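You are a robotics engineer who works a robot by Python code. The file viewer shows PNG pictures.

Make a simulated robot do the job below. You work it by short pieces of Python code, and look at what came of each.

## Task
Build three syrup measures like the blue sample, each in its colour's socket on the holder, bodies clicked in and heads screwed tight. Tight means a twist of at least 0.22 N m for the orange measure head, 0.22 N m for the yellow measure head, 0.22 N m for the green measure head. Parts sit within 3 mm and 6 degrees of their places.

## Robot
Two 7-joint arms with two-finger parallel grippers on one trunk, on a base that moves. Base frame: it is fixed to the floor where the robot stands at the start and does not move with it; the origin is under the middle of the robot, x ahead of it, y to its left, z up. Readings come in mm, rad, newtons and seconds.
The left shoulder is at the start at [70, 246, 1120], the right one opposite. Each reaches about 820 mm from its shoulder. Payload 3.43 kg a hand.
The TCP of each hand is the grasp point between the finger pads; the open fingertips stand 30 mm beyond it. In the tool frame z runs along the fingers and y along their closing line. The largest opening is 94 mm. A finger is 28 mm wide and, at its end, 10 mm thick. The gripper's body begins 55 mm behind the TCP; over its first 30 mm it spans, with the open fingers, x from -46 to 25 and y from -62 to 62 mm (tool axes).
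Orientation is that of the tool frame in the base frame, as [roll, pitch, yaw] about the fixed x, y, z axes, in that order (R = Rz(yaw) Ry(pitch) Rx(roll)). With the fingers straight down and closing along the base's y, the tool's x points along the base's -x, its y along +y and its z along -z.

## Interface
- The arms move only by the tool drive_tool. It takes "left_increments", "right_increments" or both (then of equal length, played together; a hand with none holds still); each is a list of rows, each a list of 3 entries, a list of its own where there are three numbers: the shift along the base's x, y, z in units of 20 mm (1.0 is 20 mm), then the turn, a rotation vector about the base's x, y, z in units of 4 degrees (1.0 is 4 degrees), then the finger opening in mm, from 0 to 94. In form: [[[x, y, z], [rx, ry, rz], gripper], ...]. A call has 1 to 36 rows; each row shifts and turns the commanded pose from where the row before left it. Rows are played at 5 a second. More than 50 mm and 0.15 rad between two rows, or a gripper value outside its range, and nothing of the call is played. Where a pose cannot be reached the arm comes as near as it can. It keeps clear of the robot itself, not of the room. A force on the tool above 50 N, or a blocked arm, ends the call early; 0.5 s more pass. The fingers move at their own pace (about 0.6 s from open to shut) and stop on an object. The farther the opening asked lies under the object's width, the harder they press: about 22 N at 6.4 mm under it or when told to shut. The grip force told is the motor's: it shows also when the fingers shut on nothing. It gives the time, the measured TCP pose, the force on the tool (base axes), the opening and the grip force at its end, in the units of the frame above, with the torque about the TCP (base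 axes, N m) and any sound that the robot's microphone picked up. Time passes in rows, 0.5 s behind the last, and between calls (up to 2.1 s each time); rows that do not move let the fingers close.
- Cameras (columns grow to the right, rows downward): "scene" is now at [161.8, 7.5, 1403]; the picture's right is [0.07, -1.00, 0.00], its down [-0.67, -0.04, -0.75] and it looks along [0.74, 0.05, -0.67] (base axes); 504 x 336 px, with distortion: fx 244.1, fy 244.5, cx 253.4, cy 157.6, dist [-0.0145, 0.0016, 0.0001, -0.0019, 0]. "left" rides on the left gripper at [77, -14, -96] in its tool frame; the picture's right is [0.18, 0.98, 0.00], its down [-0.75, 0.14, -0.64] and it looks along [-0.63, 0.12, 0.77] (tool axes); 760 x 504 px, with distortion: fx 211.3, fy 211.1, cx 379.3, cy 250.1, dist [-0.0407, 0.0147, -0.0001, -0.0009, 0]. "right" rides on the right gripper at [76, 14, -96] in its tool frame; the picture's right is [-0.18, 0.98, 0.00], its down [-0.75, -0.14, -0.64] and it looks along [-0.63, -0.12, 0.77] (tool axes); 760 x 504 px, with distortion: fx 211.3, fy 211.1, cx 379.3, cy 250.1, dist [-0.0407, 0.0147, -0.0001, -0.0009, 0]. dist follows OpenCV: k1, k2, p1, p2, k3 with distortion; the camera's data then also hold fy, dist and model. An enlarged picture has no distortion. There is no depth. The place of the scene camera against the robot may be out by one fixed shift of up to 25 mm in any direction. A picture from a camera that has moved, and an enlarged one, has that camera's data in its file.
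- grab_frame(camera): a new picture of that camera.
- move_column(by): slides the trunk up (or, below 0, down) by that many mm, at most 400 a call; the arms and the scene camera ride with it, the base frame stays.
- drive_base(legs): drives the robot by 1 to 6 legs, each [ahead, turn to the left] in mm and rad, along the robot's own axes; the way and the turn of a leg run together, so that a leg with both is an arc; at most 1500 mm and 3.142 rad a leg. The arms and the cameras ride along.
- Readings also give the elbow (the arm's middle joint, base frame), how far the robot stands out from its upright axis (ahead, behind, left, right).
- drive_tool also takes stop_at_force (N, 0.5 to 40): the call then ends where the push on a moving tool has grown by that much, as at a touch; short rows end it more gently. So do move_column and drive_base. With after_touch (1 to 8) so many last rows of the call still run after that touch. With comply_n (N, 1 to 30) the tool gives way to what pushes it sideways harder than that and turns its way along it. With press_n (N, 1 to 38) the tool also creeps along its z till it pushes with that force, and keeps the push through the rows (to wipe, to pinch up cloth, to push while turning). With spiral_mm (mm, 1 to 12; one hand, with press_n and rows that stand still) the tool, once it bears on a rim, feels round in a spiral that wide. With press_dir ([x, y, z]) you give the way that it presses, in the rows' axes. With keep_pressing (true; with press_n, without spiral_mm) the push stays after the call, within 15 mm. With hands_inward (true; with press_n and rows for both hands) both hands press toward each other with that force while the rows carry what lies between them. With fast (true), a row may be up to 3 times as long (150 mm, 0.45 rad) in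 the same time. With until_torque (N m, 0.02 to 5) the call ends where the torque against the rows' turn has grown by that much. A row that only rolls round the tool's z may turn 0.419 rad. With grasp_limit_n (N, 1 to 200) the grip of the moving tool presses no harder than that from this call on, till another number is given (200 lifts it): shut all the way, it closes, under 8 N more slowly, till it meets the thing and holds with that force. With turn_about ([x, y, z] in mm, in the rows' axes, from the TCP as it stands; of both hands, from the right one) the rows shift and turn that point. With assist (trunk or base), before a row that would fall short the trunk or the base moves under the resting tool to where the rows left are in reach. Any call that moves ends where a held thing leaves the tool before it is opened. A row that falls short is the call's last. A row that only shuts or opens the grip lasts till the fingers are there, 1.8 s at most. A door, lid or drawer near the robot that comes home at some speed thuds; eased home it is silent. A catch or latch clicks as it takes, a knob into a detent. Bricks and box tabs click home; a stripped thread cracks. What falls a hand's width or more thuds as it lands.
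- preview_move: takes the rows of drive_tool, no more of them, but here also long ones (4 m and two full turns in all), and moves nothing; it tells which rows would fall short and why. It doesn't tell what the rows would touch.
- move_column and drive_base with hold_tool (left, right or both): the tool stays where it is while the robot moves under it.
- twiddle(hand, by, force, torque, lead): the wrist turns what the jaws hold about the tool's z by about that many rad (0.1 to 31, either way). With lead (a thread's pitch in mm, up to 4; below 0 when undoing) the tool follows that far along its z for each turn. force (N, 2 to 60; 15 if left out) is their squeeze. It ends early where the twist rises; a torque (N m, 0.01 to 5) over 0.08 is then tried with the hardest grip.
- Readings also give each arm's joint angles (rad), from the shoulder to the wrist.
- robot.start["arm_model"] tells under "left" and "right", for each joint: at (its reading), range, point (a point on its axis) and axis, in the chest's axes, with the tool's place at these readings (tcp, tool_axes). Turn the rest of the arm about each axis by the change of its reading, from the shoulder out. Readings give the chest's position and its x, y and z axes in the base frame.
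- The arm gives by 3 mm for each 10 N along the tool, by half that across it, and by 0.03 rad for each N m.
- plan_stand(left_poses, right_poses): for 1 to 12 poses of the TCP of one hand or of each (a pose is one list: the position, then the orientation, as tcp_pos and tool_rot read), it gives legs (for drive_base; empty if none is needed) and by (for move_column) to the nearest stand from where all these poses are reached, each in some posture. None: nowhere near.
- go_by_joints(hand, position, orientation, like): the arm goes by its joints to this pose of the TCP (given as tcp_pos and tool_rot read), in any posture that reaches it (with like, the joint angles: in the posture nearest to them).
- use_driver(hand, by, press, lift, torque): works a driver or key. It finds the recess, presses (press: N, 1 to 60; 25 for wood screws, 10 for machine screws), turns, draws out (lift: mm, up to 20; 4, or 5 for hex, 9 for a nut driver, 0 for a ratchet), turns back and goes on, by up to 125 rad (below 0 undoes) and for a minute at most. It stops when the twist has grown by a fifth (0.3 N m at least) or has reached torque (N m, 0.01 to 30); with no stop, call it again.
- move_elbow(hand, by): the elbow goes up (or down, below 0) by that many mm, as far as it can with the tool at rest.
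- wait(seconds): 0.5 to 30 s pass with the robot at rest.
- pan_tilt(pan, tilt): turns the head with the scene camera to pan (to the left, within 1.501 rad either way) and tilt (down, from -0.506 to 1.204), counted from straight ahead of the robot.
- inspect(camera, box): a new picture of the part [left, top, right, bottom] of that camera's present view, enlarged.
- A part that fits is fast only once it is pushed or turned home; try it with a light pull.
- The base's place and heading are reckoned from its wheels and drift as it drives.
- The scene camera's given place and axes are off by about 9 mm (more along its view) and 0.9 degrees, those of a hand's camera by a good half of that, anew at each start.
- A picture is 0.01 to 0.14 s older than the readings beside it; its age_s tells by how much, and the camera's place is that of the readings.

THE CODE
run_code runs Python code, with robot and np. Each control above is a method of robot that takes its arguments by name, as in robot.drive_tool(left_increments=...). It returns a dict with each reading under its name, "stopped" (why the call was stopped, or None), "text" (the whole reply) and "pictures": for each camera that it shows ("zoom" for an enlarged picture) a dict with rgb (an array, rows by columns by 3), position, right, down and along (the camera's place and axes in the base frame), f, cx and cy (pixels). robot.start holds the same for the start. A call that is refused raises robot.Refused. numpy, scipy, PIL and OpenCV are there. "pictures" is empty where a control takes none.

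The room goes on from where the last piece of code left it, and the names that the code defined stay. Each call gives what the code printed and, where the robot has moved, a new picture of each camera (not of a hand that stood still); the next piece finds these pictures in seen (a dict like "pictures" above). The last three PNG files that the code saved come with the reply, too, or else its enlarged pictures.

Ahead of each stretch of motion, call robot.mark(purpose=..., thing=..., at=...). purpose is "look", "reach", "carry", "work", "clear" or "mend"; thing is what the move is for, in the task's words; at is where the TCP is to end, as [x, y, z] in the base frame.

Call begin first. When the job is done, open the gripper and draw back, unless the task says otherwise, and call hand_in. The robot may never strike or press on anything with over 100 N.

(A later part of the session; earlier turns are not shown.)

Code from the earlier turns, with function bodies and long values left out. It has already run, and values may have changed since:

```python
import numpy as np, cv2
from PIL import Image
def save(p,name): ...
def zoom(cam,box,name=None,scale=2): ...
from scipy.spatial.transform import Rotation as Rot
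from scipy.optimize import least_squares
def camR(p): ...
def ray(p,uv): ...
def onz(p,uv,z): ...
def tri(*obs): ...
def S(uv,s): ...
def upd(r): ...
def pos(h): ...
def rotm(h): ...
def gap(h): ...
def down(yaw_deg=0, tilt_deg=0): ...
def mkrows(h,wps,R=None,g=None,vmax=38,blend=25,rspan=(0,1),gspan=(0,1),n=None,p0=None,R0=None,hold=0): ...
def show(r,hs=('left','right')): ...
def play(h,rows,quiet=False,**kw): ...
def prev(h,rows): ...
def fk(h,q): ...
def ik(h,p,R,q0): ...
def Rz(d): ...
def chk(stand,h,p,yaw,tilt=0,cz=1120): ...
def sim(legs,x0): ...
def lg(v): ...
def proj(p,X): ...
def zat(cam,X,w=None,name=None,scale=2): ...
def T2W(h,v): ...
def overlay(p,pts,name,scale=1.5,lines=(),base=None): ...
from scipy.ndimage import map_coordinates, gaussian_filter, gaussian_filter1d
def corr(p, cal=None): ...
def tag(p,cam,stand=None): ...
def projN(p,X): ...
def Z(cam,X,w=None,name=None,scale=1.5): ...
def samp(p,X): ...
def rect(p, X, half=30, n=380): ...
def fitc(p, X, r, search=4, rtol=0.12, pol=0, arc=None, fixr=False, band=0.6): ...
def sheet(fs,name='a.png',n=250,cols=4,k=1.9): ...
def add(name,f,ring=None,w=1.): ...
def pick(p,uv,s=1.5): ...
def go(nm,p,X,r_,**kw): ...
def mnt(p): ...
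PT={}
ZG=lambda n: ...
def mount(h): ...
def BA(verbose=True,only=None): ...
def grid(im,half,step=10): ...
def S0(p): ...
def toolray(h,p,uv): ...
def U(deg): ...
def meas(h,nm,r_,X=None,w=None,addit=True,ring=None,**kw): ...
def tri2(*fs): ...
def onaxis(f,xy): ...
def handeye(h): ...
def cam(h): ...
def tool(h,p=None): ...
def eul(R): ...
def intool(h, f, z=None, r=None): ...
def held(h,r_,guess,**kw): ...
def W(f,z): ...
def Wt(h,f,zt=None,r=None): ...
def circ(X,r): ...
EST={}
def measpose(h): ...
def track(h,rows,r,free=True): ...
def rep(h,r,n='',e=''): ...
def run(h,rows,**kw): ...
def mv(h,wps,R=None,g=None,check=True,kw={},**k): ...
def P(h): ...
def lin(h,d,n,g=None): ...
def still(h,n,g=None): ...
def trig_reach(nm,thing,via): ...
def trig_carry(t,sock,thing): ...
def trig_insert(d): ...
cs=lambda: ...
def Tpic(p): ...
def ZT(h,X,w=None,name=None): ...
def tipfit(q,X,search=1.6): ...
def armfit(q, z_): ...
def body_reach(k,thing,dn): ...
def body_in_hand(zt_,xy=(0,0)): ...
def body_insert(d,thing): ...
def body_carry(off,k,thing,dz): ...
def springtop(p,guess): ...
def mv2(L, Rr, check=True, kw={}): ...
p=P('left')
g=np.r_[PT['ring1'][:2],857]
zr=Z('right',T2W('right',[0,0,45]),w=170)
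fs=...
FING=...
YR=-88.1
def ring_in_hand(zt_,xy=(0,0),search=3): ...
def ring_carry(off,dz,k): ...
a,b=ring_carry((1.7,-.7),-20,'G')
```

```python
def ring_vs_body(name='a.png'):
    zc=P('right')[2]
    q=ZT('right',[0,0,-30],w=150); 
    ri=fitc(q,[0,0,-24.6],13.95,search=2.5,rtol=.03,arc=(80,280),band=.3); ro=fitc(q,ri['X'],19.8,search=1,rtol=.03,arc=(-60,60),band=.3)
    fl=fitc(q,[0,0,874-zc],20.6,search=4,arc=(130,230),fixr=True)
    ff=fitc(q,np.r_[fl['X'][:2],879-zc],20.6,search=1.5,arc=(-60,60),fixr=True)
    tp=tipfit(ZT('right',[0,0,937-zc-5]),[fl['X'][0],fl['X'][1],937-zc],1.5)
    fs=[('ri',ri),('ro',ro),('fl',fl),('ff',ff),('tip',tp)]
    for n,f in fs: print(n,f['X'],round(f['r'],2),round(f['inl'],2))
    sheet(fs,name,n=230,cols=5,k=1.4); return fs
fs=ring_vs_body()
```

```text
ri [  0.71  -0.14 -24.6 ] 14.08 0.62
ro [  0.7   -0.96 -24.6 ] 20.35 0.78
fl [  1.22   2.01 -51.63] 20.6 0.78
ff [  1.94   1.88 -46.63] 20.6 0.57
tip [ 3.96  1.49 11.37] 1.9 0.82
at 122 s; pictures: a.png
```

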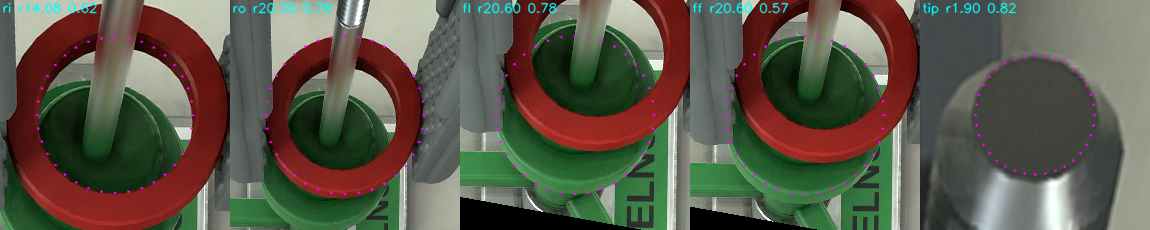

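```python
def ring_put(dx,dy):
    d=Rz(YR)@[dx,dy,0]; dz=910.3-P('right')[2]
    run('right',lin('right',d+[0,0,-5],2)+lin('right',[0,0,dz+5],4),stop_at_force=4)
    z=Z('right',T2W('right',[0,0,30]),w=150); 
    robot.mark(purpose='clear',thing='red seal ring',at=(P('right')+[0,0,70]).tolist())
    run('right',still('right',1,58))
    z2=Z('right',T2W('right',[0,0,30]),w=150)
    Image.fromarray(np.hstack([z['rgb'][:500,80:680],z2['rgb'][:500,80:680]])).save('b.png')
ring_put(1.35,2.1)
```

```text
right 6 at [ 643.13 -213.58  913.8 ] dev [-0.14  0.66  3.5 ] eul [ -0.04  -0.01 -88.13] F [0.1, -1.2, 0.5] T [-0.04, 0.01, 0.02] gap 39.5 13.2 q [2.38, 0.23, 0.59, 1.87, -0.52, -0.99, 2.28] t 123.8
   stopped: stopped in row 6 (right hand): the force on the tool changed by as much as was asked; the commanded pose now lies on the row's line, as far along as the tool got {'stopped in row 6 (right hand)': "the force on the tool changed by as much as was asked; the commanded pose now lies on the row's line, as far along as the tool got"}
right 1 at [ 643.3  -214.52  913.74] dev [ 0.44 -2.34 -0.16] eul [ -0.05  -0.02 -88.14] F [0.2, 0.7, 0.2] T [0.0, 0.05, 0.0] gap 58.1 0.0 q [2.38, 0.24, 0.59, 1.87, -0.52, -0.99, 2.28] t 124.3
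   stopped: None {'right_mean force': [-0.03, -0.59, 0.24]}
at 124 s; pictures: scene, right, b.png
```

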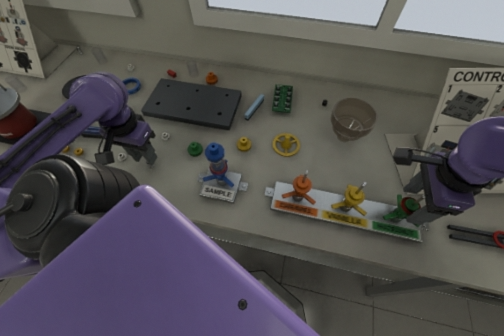

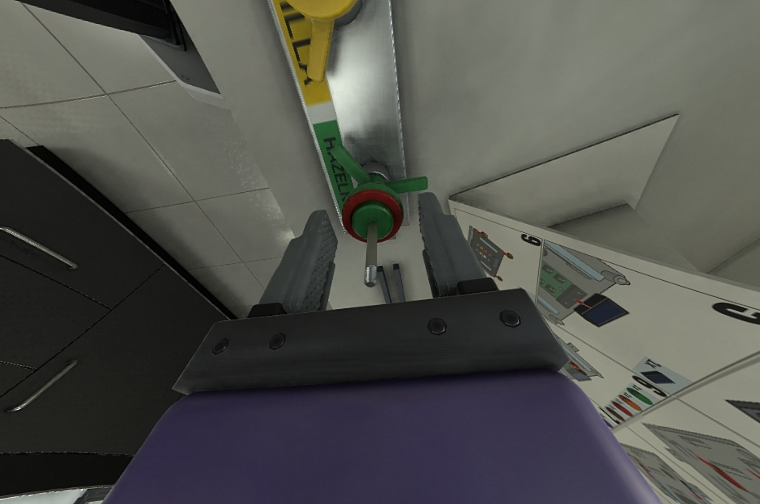

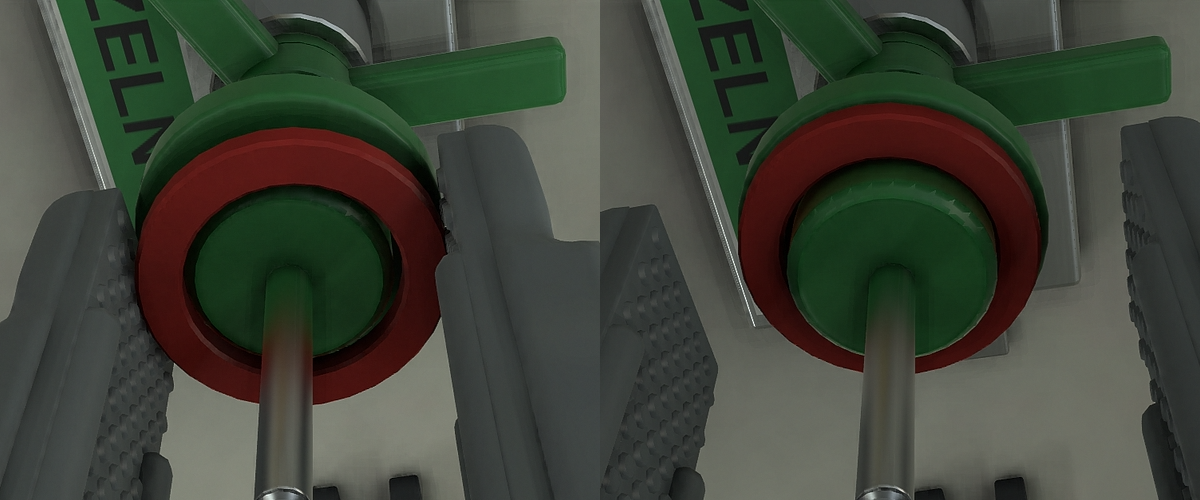

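```python
def ring_reach(nm):
    p=P('right'); g=np.r_[PT[nm][:2]+[0,-.7],839.5]
    robot.mark(purpose='reach',thing='red seal ring',at=g.tolist())
    mv('right',[np.r_[p[:2],984],np.r_[g[:2]+[0,25],975 if p[1]>-150 else 960],np.r_[g[:2],890],g],down(YR),blend=35)
    q=ZT('right',[0,0,-26]); f=fitc(q,[0,0,-26],13.95,search=3,rtol=.04,band=.3,arc=(60,300))
    o=q['position']; X=o+(f['X']-o)*13.95/f['r']; print('ring',X,f['inl']); return X
X=ring_reach('ring2')
assert np.abs(X-[0,0,-26]).max()<4
a,b=ring_carry(X[:2],X[2]+25.2,'Y')
fs=ring_vs_body()
```

```text
right 15 at [ 646.03 -450.29  840.01] dev [ 0.15 -0.56  1.28] eul [ -0.07  -0.   -88.14] F [0.6, 0.5, -0.8] T [0.02, -0.02, 0.02] gap 58.1 0.0 q [2.09, 0.57, 0.43, 1.44, -0.6, -1.06, 1.76] t 127.7
ring [ -1.03  -1.26 -27.1 ] 0.975
right 4 at [ 645.35 -449.71  837.84] dev [ 1.53 -1.03 -0.67] eul [ -0.07  -0.02 -88.13] F [-0.2, -0.1, 0.1] T [0.0, 0.0, 0.02] gap 39.3 12.7 q [2.08, 0.59, 0.45, 1.44, -0.62, -1.06, 1.78] t 129.4
   stopped: None {'right_mean force': [-0.35, 0.05, 0.35]}
inner [ -0.09  -0.18 -24.6 ] 14.02 0.97 outer [  0.08  -0.17 -24.6 ] 19.88 0.82
right 21 at [639.52 -97.9  926.11] dev [-0.58  0.64  0.29] eul [ -0.02  -0.01 -88.11] F [1.3, 0.0, -0.1] T [0.0, 0.01, -0.01] gap 39.3 12.1 q [2.44, -0.02, 0.74, 1.86, -0.37, -0.96, 2.45] t 134.0
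inner [ -0.42  -0.1  -24.6 ] 13.92 0.71 outer [ -0.06  -0.19 -24.6 ] 19.95 0.72
ri [ -0.43  -0.13 -24.6 ] 13.9 0.7
ro [ -0.05  -0.22 -24.6 ] 19.93 0.75
fl [  1.04   0.84 -52.11] 20.6 0.82
ff [  1.53   0.68 -47.11] 20.6 0.53
tip [ 3.58  0.36 10.89] 1.9 0.83
at 134 s; pictures: scene, right, b.png, a.png
```

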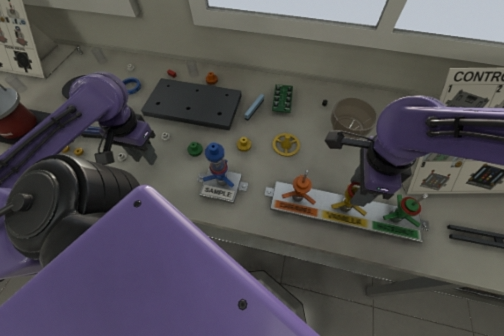

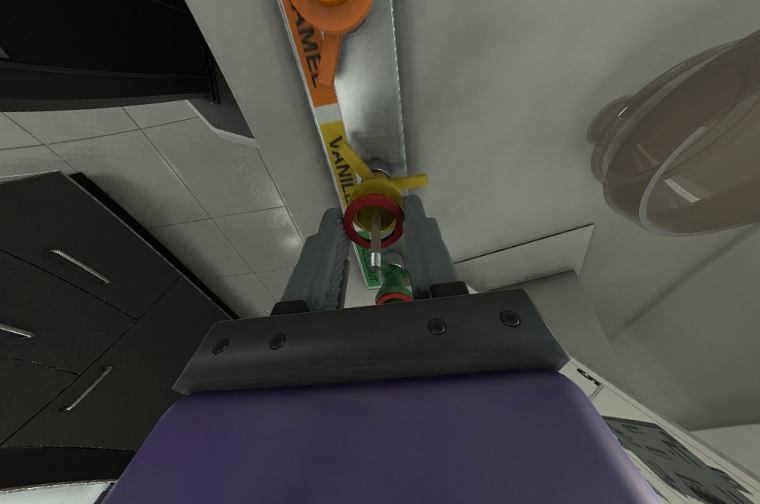

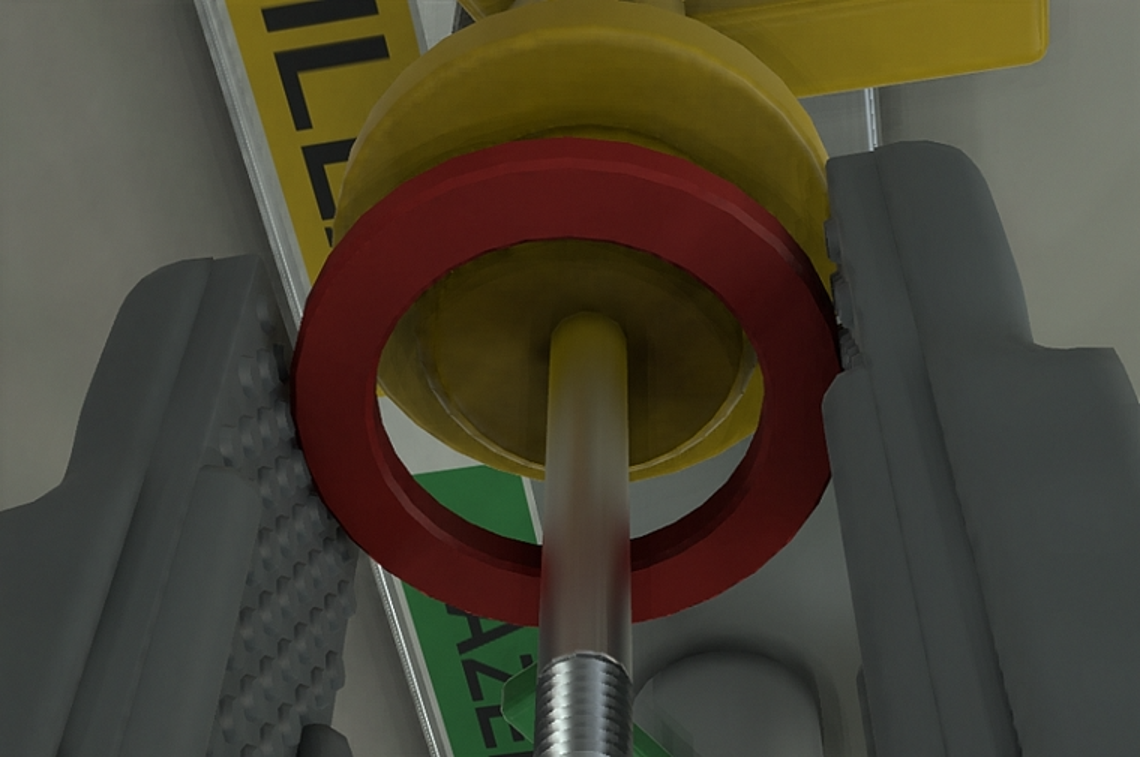

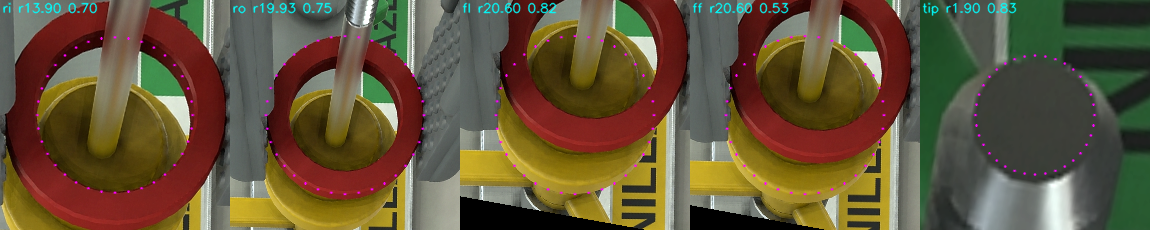

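```python
def ring_put(dx,dy,name='b.png'):
    d=Rz(YR)@[dx,dy,0]; dz=912.2-P('right')[2]
    run('right',lin('right',d+[0,0,-5],2)+lin('right',[0,0,dz+5],4),stop_at_force=4)
    z=Z('right',T2W('right',[0,0,30]),w=150); 
    robot.mark(purpose='clear',thing='red seal ring',at=(P('right')+[0,0,70]).tolist())
    run('right',still('right',1,58))
    z2=Z('right',T2W('right',[0,0,30]),w=150)
    Image.fromarray(np.hstack([z['rgb'][:500,80:680],z2['rgb'][:500,80:680]])).save(name)
ring_put(.6,1.15,'c.png')
```

```text
right 6 at [640.21 -96.8  915.2 ] dev [-0.47  1.66  3.  ] eul [ -0.05  -0.03 -88.1 ] F [-0.3, 1.0, 0.4] T [-0.03, 0.03, 0.03] gap 39.3 13.0 q [2.42, -0.04, 0.73, 1.85, -0.38, -0.93, 2.44] t 135.9
   stopped: stopped in row 6 (right hand): the force on the tool changed by as much as was asked; the commanded pose now lies on the row's line, as far along as the tool got {'stopped in row 6 (right hand)': "the force on the tool changed by as much as was asked; the commanded pose now lies on the row's line, as far along as the tool got"}
right 1 at [640.28 -96.67 915.59] dev [0.16 0.32 0.95] eul [ -0.08  -0.04 -88.13] F [1.1, 0.0, 0.5] T [-0.02, 0.0, 0.01] gap 58.3 0.1 q [2.42, -0.04, 0.73, 1.85, -0.38, -0.93, 2.44] t 136.5
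   stopped: None {'right_mean force': [-0.27, 0.07, 0.18]}
at 137 s; pictures: scene, right, c.png
```

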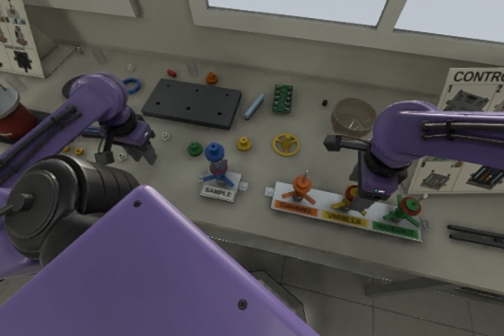

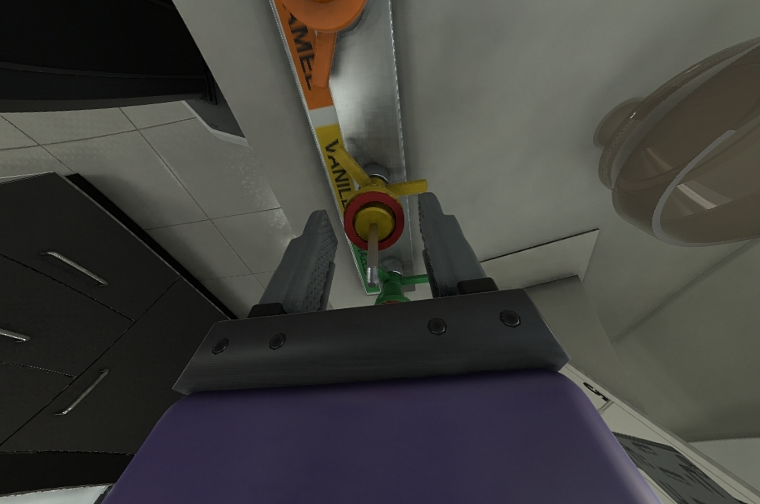

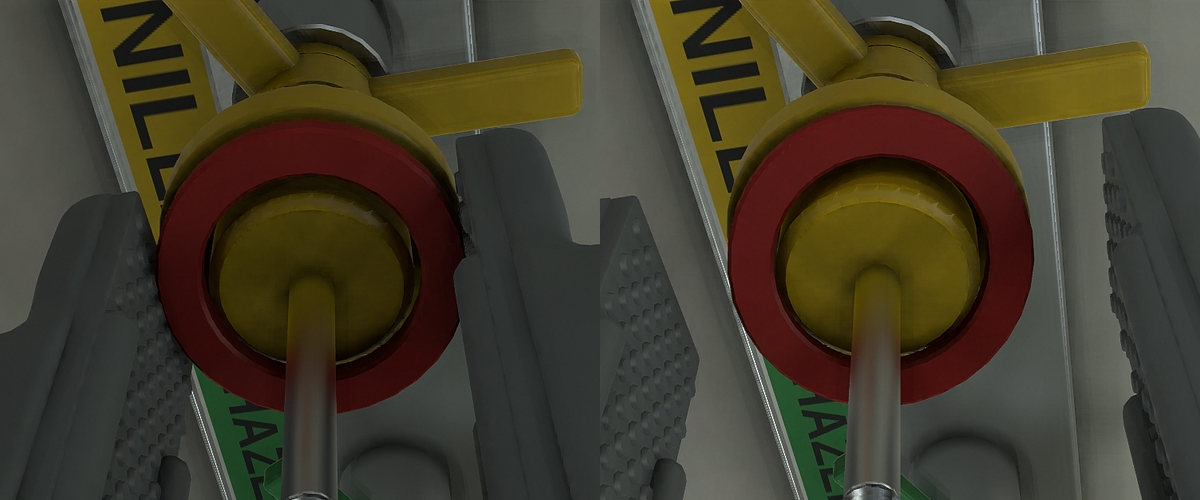

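```python
z=Z('right',T2W('right',[0,0,30]),name='a.png')
zs_=Z('scene',np.r_[PT['sockY'][:2],885],name='b.png',scale=2)
q=Tpic(z)
# fit a tilted ring to the outer and inner edges
def ringpose(q,C0):
    im=q['rgb'].astype(float); red=((im[...,0]>1.9*im[...,1])&(im[...,0]>45)).astype(np.uint8)
    red=cv2.morphologyEx(red,cv2.MORPH_OPEN,np.ones((3,3)))
    th=np.radians(np.arange(0,360,5)); 
    def render(v):
        R=Rot.from_rotvec([v[3]/57.3,v[4]/57.3,0]).as_matrix(); m=np.zeros(red.shape,np.uint8)
        c=lambda r,z_:(projN(q,v[:3]+np.stack([r*np.cos(th),r*np.sin(th),0*th+z_],1)@R.T)*16).astype(np.int32)
        cv2.fillConvexPoly(m,cv2.convexHull(np.vstack([c(20,0),c(20,-3)])),255,cv2.LINE_AA,4)
        a=np.zeros_like(m);b=a.copy();cv2.fillConvexPoly(a,c(14,0),255,cv2.LINE_AA,4);cv2.fillConvexPoly(b,c(14,-3),255,cv2.LINE_AA,4)
        return np.clip(m/255.-np.minimum(a,b)/255.,0,1)
    from scipy.optimize import minimize
    s=minimize(lambda v:np.abs(render(v)-red).sum(),np.r_[C0,0,-8],method='Powell',options=dict(xtol=.02,ftol=1e-4)); return s.x,s.fun/red.sum()
print(ringpose(q,[0,0,-29]))
```

```text
(array([  0.75,  -0.23, -28.08,  -8.68, -16.44]), np.float64(0.16952357015192138))
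at 137 s; pictures: a.png, b.png
```

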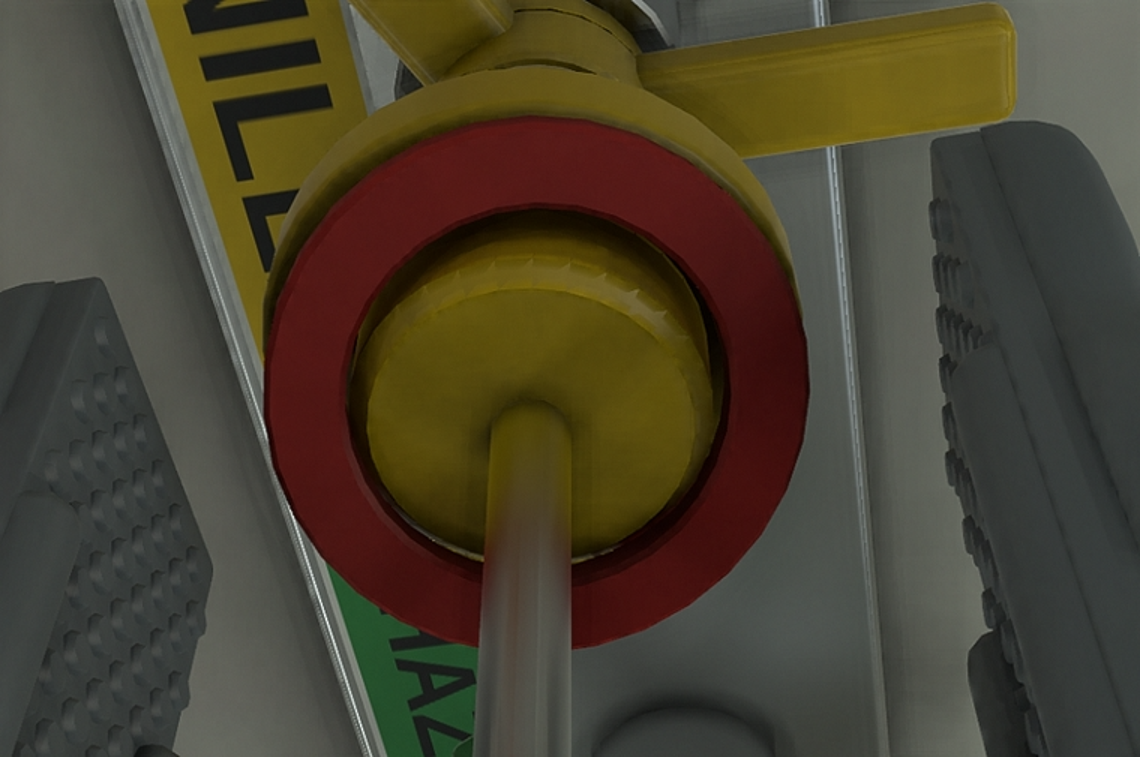

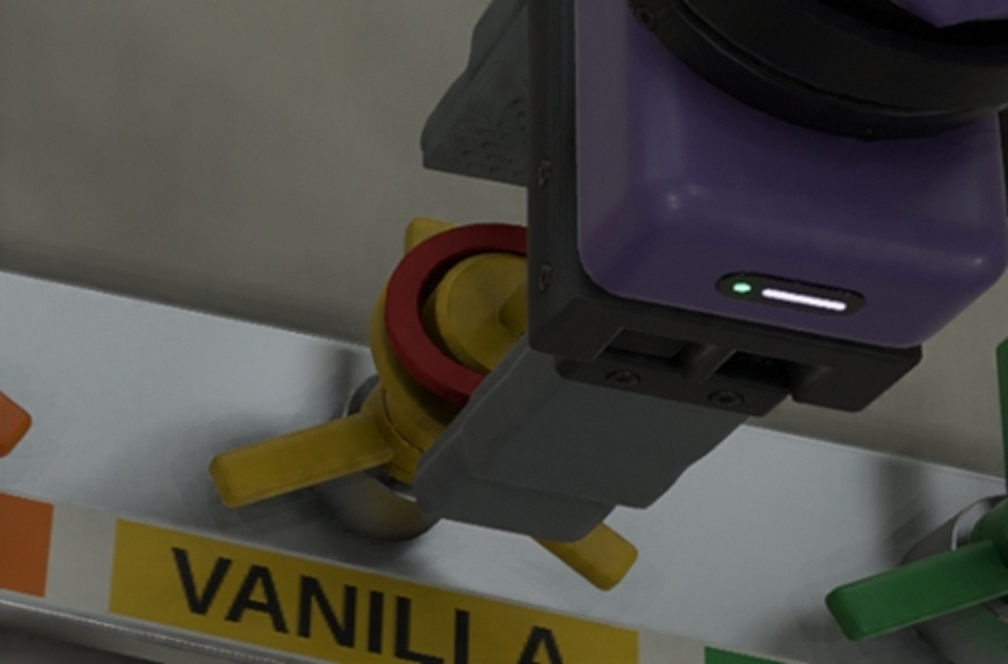

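```python
robot.mark(purpose='mend',thing='red seal ring',at=[640,-98,914])
run('right',lin('right',[0,0,8.5],2)+still('right',1,30.5))
q=ZT('right',[0,0,-30],w=150); zc=P('right')[2]
fl=fitc(q,[0,0,876-zc],20.6,search=3,arc=(130,230),fixr=True); bt=fitc(q,[0,0,890.6-zc],12,search=3,arc=(110,250),rtol=.06,band=.3); print(fl['X'],fl['inl'],bt['X'],bt['r'],bt['inl'])
dy=(fl['X'][1]+bt['X'][1])/2
run('right',lin('right',Rz(YR)@[0,dy,-2],1)+lin('right',Rz(YR)@[1.3,0,-4],4)+lin('right',[0,0,-6],5),stop_at_force=6)
z=Z('right',T2W('right',[0,0,30]),name='a.png')
```

```text
right 3 at [640.51 -97.4  924.32] dev [ 0.59 -1.81  0.58] eul [ -0.08  -0.07 -88.15] F [-1.3, 0.2, 0.3] T [-0.03, 0.01, -0.01] gap 30.4 0.6 q [2.43, -0.03, 0.74, 1.85, -0.36, -0.96, 2.44] t 137.9
[  0.95   3.   -48.32] 0.7833333333333333 [ -0.56   3.05 -33.72] 11.520009673046081 0.5083333333333333
right 10 at [643.31 -98.69 921.36] dev [-0.27 -0.09  9.04] eul [ -0.1   -0.1  -88.16] F [-2.6, 0.0, 0.0] T [0.0, 0.06, 0.02] gap 31.2 2.3 q [2.42, -0.04, 0.73, 1.83, -0.36, -0.96, 2.43] t 139.4
   stopped: stopped in row 5 (right hand): the force on the tool changed by as much as was asked; the commanded pose now lies on the row's line, as far along as the tool got {'stopped in row 5 (right hand)': "the force on the tool changed by as much as was asked; the commanded pose now lies on the row's line, as far along as the tool got"}
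at 140 s; pictures: scene, right, a.png
```

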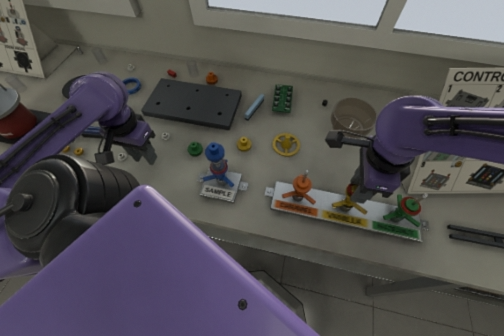

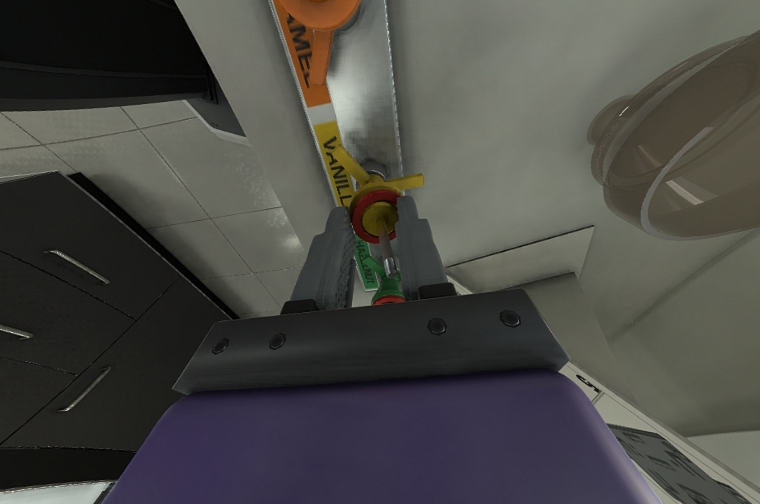

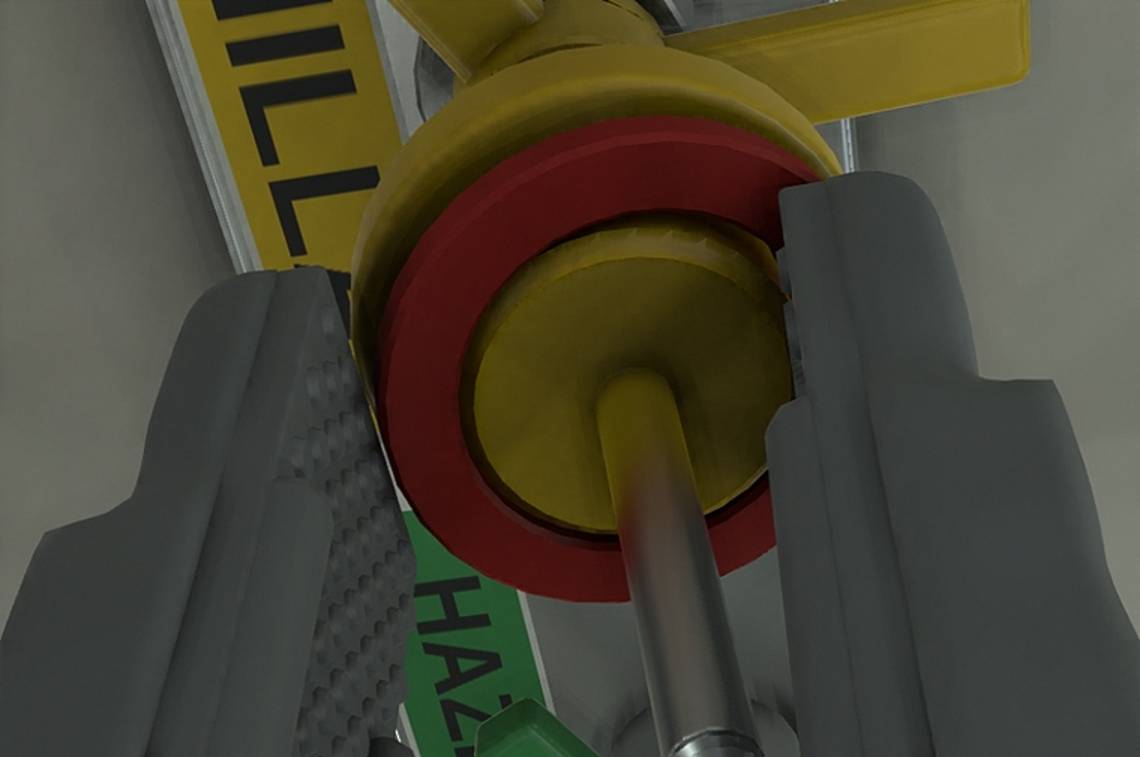

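```python
run('right',lin('right',Rz(YR)@[-1,-3,0],2,58))
z=Z('right',T2W('right',[0,0,30]),name='a.png',w=150)
zs_=Z('scene',np.r_[PT['sockY'][:2],885],name='b.png',scale=2)
zc=P('right')[2]; q=Tpic(z)
fl=fitc(q,[0,0,876-zc],20.6,search=5,arc=(130,230),fixr=True); print(fl['X'],fl['inl'])
tp=tipfit(ZT('right',[0,0,939-zc-5]),[fl['X'][0],fl['X'][1],939-zc],2.5); print(tp['X'],tp['inl'])
print(ringpose(q,[0,0,-33]))
```

```text
right 2 at [640.48 -97.32 921.43] dev [0.5  1.18 0.19] eul [ -0.12  -0.1  -88.18] F [-0.2, 0.4, -1.1] T [0.03, 0.02, 0.0] gap 58.1 0.0 q [2.43, -0.04, 0.73, 1.84, -0.36, -0.95, 2.43] t 140.4
[  4.62  -2.95 -45.43] 0.9666666666666667
[ 2.31 -1.96 17.57] 0.825
(array([  3.26,  -2.61, -40.54,   0.29,  -1.69]), np.float64(0.42532169117647056))
at 140 s; pictures: scene, right, a.png, b.png
```

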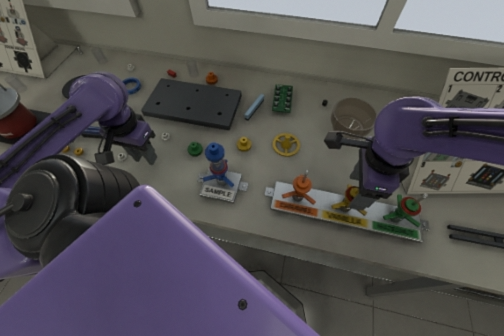

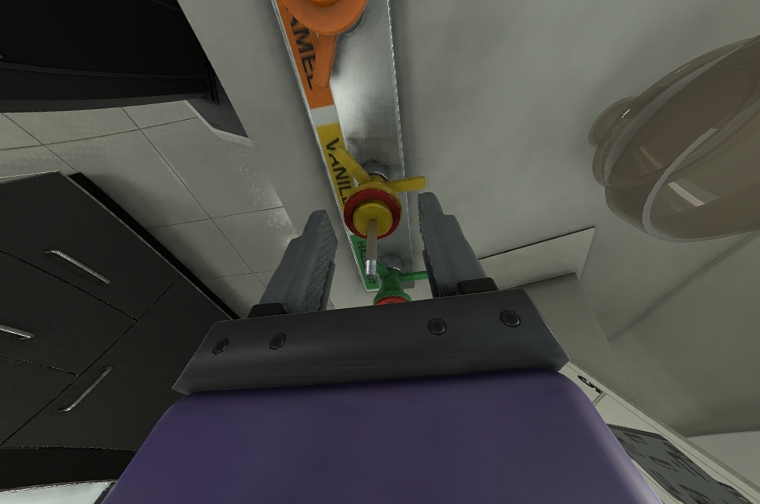

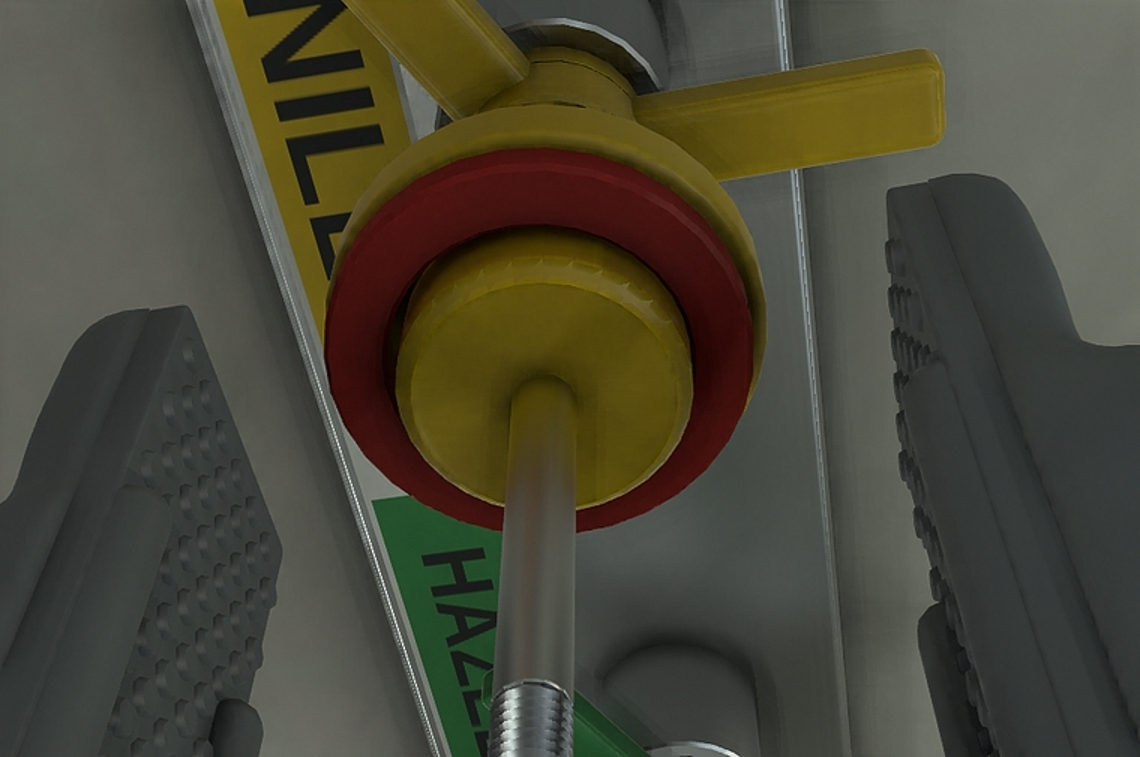

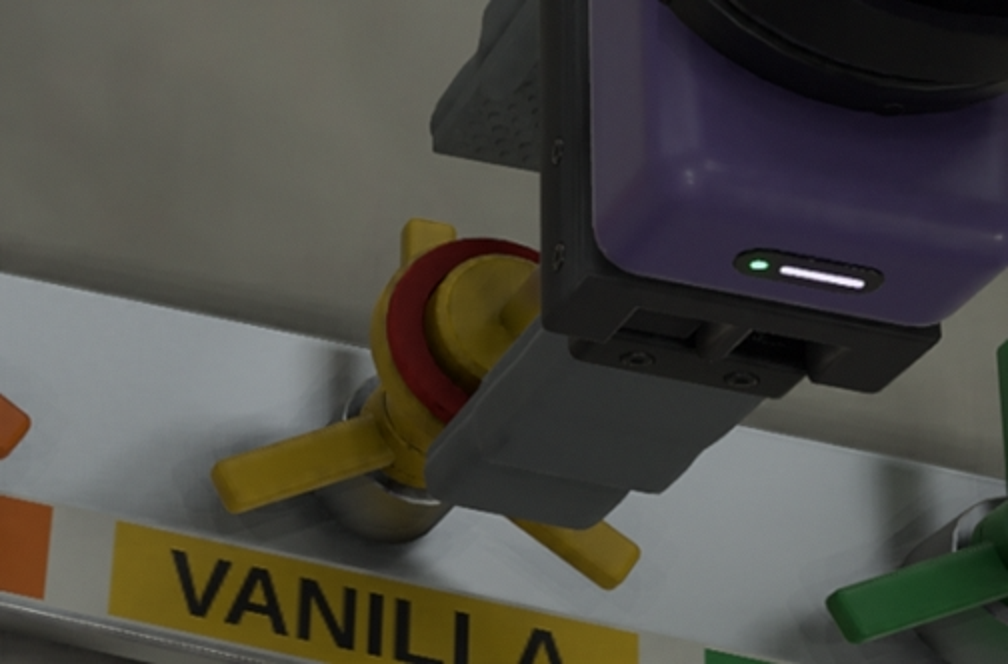

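```python
q=ZT('right',[0,0,-33]); o=q['position']; zc=P('right')[2]
ro=fitc(q,[1,-1,884-zc],19.8,search=3,rtol=.04,arc=(-100,100),band=.3)
bt=fitc(q,[1,-1,890.6-zc],11.7,search=3,rtol=.06,band=.25)
bt2=fitc(q,bt['X'],11.7,search=.6,rtol=.04,arc=(100,260),band=.25)
ri=fitc(q,ro['X'],13.95,search=1,rtol=.04,arc=(110,250),band=.3)
fl=fitc(q,np.r_[ro['X'][:2],876-zc],20.6,search=1.2,arc=(130,230),rtol=.04,band=.3)
tp=tipfit(ZT('right',[0,0,939-zc-5]),[2.3,-1.9,939-zc],1)
fs=[('ro',ro),('ri',ri),('bt',bt),('bt2',bt2),('fl',fl),('tip',tp)]
for n,f in fs: print(n,f['X'],round(f['r'],2),round(f['inl'],2))
sheet(fs,n=300,cols=3,k=1.35)
# joint heights of sample and my bodies from the same left picture
print(tool('right')[0],pos('right'))
```

```text
ro [  1.54  -2.19 -37.43] 19.71 0.88
ri [  1.93  -2.34 -37.43] 14.48 0.99
bt [  1.2   -0.93 -30.83] 12.45 0.47
bt2 [  1.03  -1.54 -30.83] 11.39 0.69
fl [  0.8   -1.45 -45.43] 20.54 0.88
tip [ 2.31 -1.96 17.57] 1.9 0.84
[640.27 -96.81 921.9 ] [641.3 -96.4 921.2]
at 140 s; pictures: a.png
```

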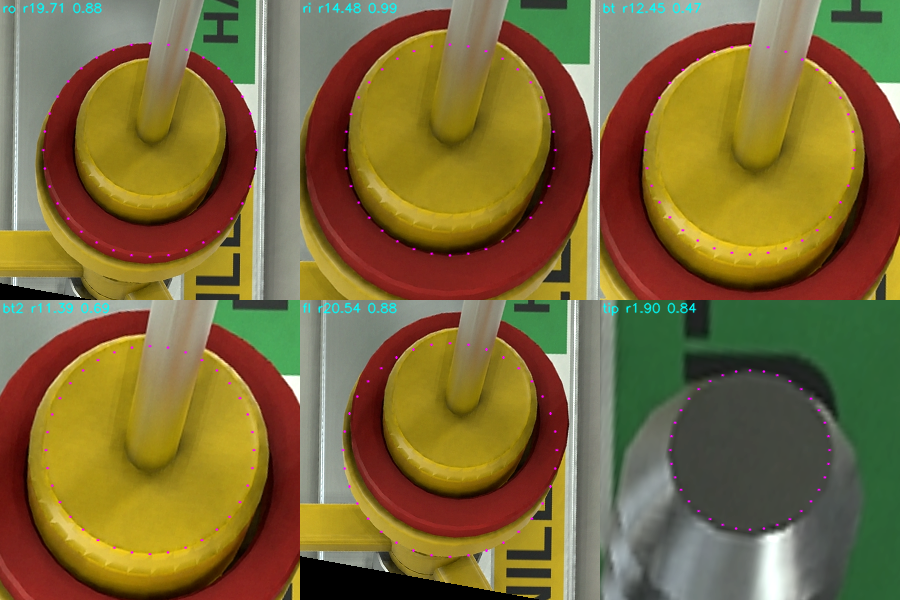

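```python
X=ring_reach('ring3')
assert np.abs(X-[0,0,-26]).max()<4
run('right',mkrows('right',[P('right')+Rz(YR)@[X[0],X[1],X[2]+25.2]],p0=P('right'),R0=EST['right'][1],n=2)+still('right',2,30))
a,b=ring_in_hand(-25)
p=P('right'); tg=np.r_[PT['sockO'][:2]+[.5,-.7],924]
robot.mark(purpose='carry',thing='red seal ring',at=[tg[0],tg[1],913])
mv('right',[np.r_[p[:2],988],np.r_[tg[:2],988],tg],down(YR),blend=40)
def ring_vs_body(name='a.png'):
    zc=P('right')[2]
    q=ZT('right',[0,0,-30]); 
    ri=fitc(q,[0,0,-25],13.95,search=2.5,rtol=.03,arc=(80,280),band=.3); ro=fitc(q,ri['X'],19.8,search=1,rtol=.03,arc=(-60,60),band=.3)
    fl=fitc(q,[0,0,876-zc],20.55,search=4,arc=(130,230),fixr=True)
    bt=fitc(q,np.r_[fl['X'][:2]+[.3,0],890.6-zc],12.3,search=1.2,arc=(-80,80),rtol=.07,band=.25)
    tp=tipfit(ZT('right',[0,0,939-zc-5]),[fl['X'][0]+1,fl['X'][1],939-zc],1.5)
    fs=[('ri',ri),('ro',ro),('fl',fl),('bt',bt),('tip',tp)]
    for n,f in fs: print(n,f['X'],round(f['r'],2),round(f['inl'],2))
    sheet(fs,name,n=230,cols=5,k=1.4); return fs
fs=ring_vs_body(); z=Z('right',T2W('right',[0,0,30]),name='b.png')
```

```text
right 22 at [ 649.74 -525.68  839.81] dev [ 3.05 -0.91  0.78] eul [ -0.04   0.04 -88.12] F [0.0, 0.6, -0.7] T [-0.01, 0.02, 0.02] gap 58.1 0.1 q [1.96, 0.61, 0.48, 1.15, -0.48, -1.19, 1.57] t 145.1
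ring [ -1.53  -2.57 -27.  ] 0.925
right 4 at [ 647.1  -524.42  838.12] dev [-0.05 -0.46  0.25] eul [  0.07   0.08 -88.13] F [0.3, -0.6, -0.6] T [-0.02, 0.03, -0.01] gap 39.0 19.2 q [1.98, 0.62, 0.46, 1.18, -0.5, -1.16, 1.57] t 146.5
   stopped: None {'right_mean force': [-0.07, 0.12, -0.27]}
inner [  1.2    0.15 -25.  ] 13.86 0.72 outer [  1.53  -1.38 -25.  ] 20.55 0.55
right 28 at [637.64  16.65 923.95] dev [-1.21  0.92 -0.12] eul [  0.    0.  -88.1] F [0.2, -0.1, 0.0] T [0.0, 0.02, 0.0] gap 39.0 19.5 q [2.41, -0.27, 0.91, 1.7, -0.29, -1.01, 2.64] t 152.6
ri [  1.82   0.07 -25.  ] 14.44 0.51
ro [  2.02  -0.81 -25.  ] 19.79 0.57
fl [  0.68   0.55 -47.95] 20.55 0.91
bt [  1.07  -0.05 -33.35] 12.49 0.76
tip [ 2.33  0.19 15.05] 1.9 0.88
at 153 s; pictures: scene, right, a.png, b.png
```

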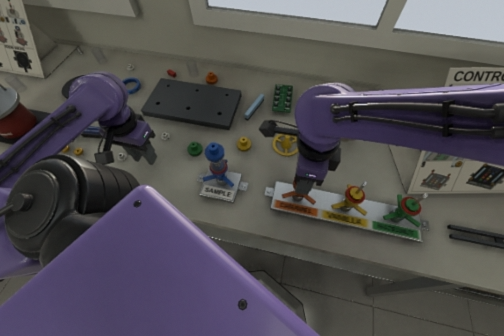

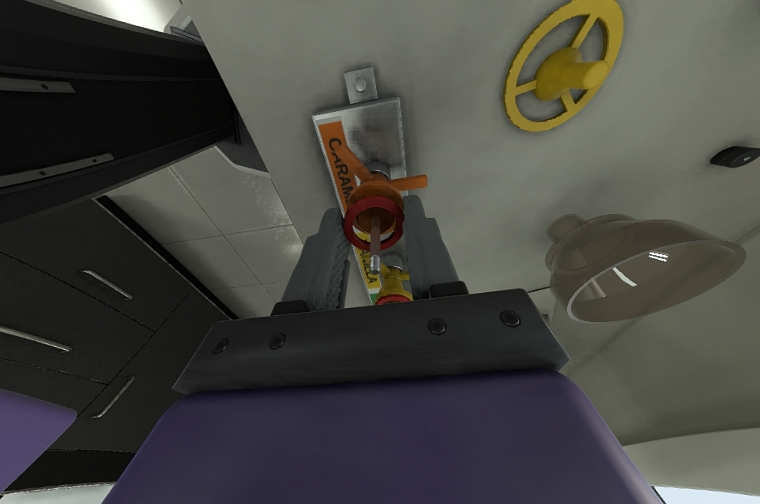

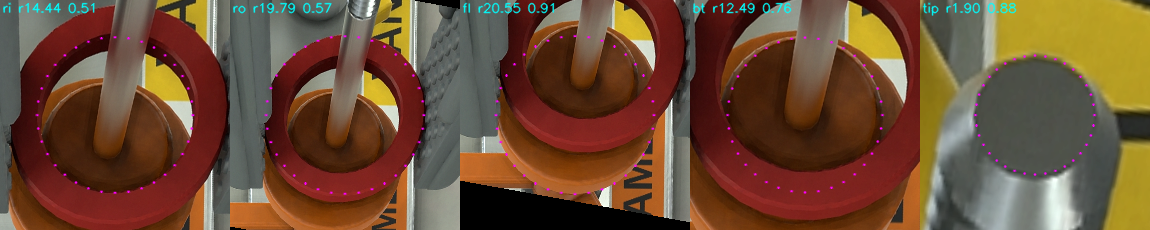

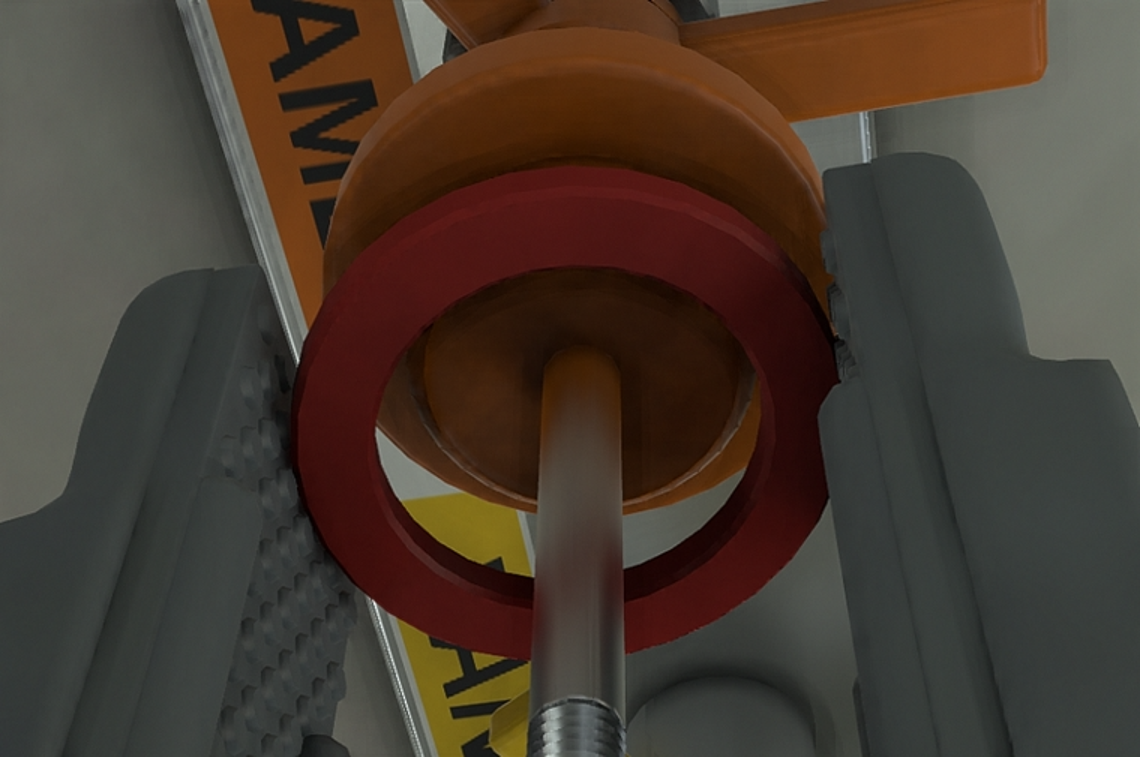

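```python
def edgefit(q,segs,v0,free,it=4,band0=7,name=None):
    # segs: (r, z, a0, a1) arcs of a body of revolution; v = x,y,z,tilt about x, tilt about y (deg)
    I=gaussian_filter(np.log(q['rgb'].astype(np.float32)+20),(1,1,0)); v=np.array(v0,float)
    L=np.vstack([np.array([[r*np.cos(a),r*np.sin(a),z_,-np.sin(a),np.cos(a),0] for a in np.radians(np.arange(a0,a1,2.))]) for r,z_,a0,a1 in segs])
    def pr(v,d=0): return projN(q,v[:3]+(L[:,:3]+d*L[:,3:])@Rot.from_rotvec(np.radians([v[3],v[4],0])).as_matrix().T)
    for k in range(it):
        uv=pr(v); t=pr(v,.1)-uv; t/=np.linalg.norm(t,axis=1)[:,None]; n=np.c_[t[:,1],-t[:,0]]
        b=max(band0/(1+k),2.5); s=np.arange(-b,b+.01,.25); Pp=uv[:,None]+s[None,:,None]*n[:,None]
        pf=np.stack([map_coordinates(I[...,c],[Pp[...,1],Pp[...,0]],order=1,mode='nearest') for c in range(3)],-1)
        g=np.linalg.norm(np.gradient(pf,axis=1),axis=-1); j=g.argmax(1); ok=(j>0)&(j<len(s)-1)&(g.max(1)>.2*np.median(g.max(1))); E=Pp[np.arange(len(j)),j]
        def f(x):
            w=v.copy(); w[free]=x; return (((pr(w)-E)*n).sum(1))[ok]
        sol=least_squares(f,v[free],loss='cauchy',f_scale=.7); v[free]=sol.x
    if name:
        im=cv2.resize(np.clip(q['rgb']*1.6,0,255).astype(np.uint8),None,fx=1.5,fy=1.5,interpolation=cv2.INTER_CUBIC)
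        for a in pr(v): cv2.circle(im,tuple((((a+.5)*1.5-.5)*8).astype(int).tolist()),8,(0,255,255),-1,cv2.LINE_AA,3)
        Image.fromarray(im).save(name)
    return v,float((np.abs(sol.fun)<1).sum()/len(L))
q=Tpic(z)
RS=[(20,-2.5,120,230),(14,-.5,105,255),(20,-.5,-75,-18),(20,-.5,5,55),(14,-2.5,-60,-15),(14,-2.5,12,45)]
for t0 in (-4,0,4): print(edgefit(q,RS,[1.3,0,-25,0,t0],[0,1,2,3,4],band0=14,it=6,name='a.png'))
```

```text
(array([  0.57,   0.01, -22.97,  -5.63,  -1.04]), 0.625)
(array([  0.58,   0.01, -22.97,  -5.64,  -1.07]), 0.59375)
(array([  0.57,   0.01, -22.96,  -5.63,  -1.01]), 0.6294642857142857)
at 153 s; pictures: a.png
```

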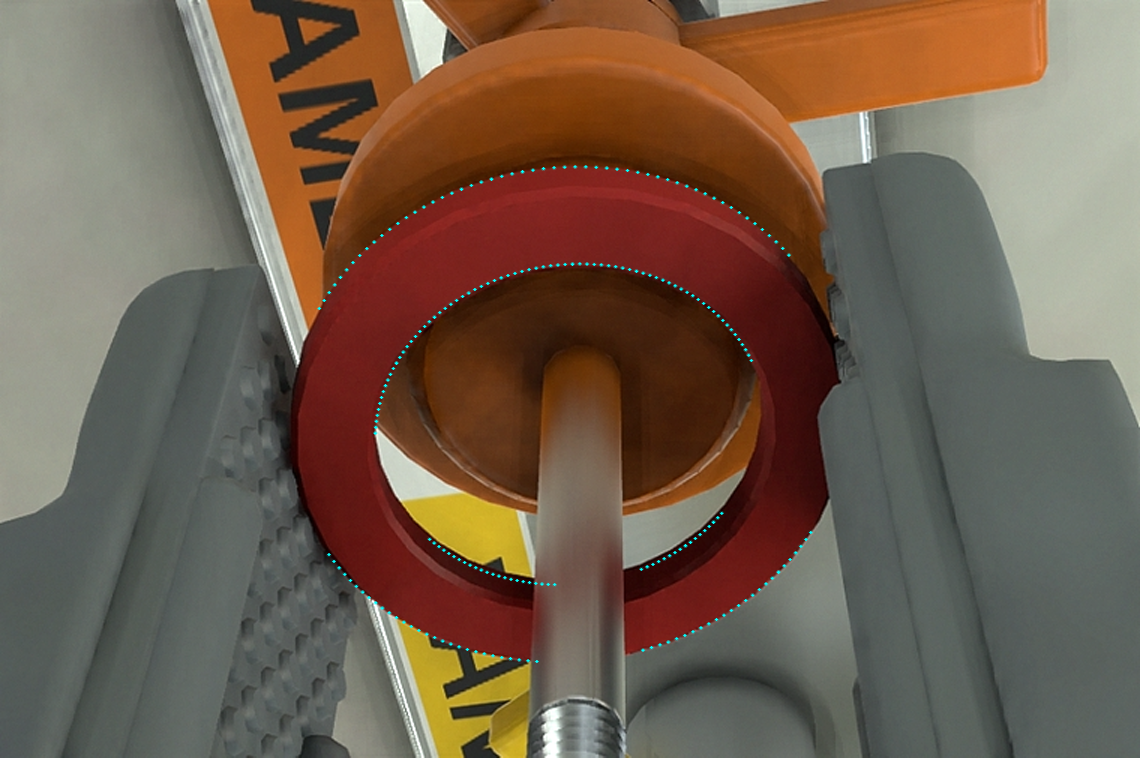

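```python
run('right',lin('right',Rz(YR)@[.5,.25,-3],2)+lin('right',[0,0,-8.5],6),stop_at_force=4)
z=Z('right',T2W('right',[0,0,30]),name='b.png'); q=Tpic(z); zc=P('right')[2]
print(edgefit(q,RS,[.57,0,-23,-5.6,-1],[0,1,2,3,4],band0=10,it=6))
fl=fitc(q,[0,0,876-zc],20.55,search=4,arc=(130,230),fixr=True); bt=fitc(q,np.r_[fl['X'][:2]+[.3,0],890.6-zc],11.4,search=1.5,arc=(100,260),fixr=True,band=.25)
print(fl['X'],fl['inl'],bt['X'],bt['inl'])
```

```text
right 8 at [637.7   17.53 912.88] dev [-0.2   1.38  0.43] eul [  0.01   0.   -88.09] F [0.3, -0.1, 0.8] T [-0.03, 0.01, 0.0] gap 39.0 19.0 q [2.38, -0.27, 0.91, 1.69, -0.34, -0.99, 2.66] t 155.0
   stopped: stopped in row 8 (right hand): the force on the tool changed by as much as was asked; the commanded pose now lies on the row's line, as far along as the tool got {'stopped in row 8 (right hand)': "the force on the tool changed by as much as was asked; the commanded pose now lies on the row's line, as far along as the tool got"}
(array([  0.6 ,   0.02, -23.24,  -5.98,  -6.67]), 0.6026785714285714)
[ -0.06  -0.44 -36.88] 0.7666666666666667 [  0.13  -0.8  -22.28] 0.6583333333333333
at 155 s; pictures: scene, right, b.png
```

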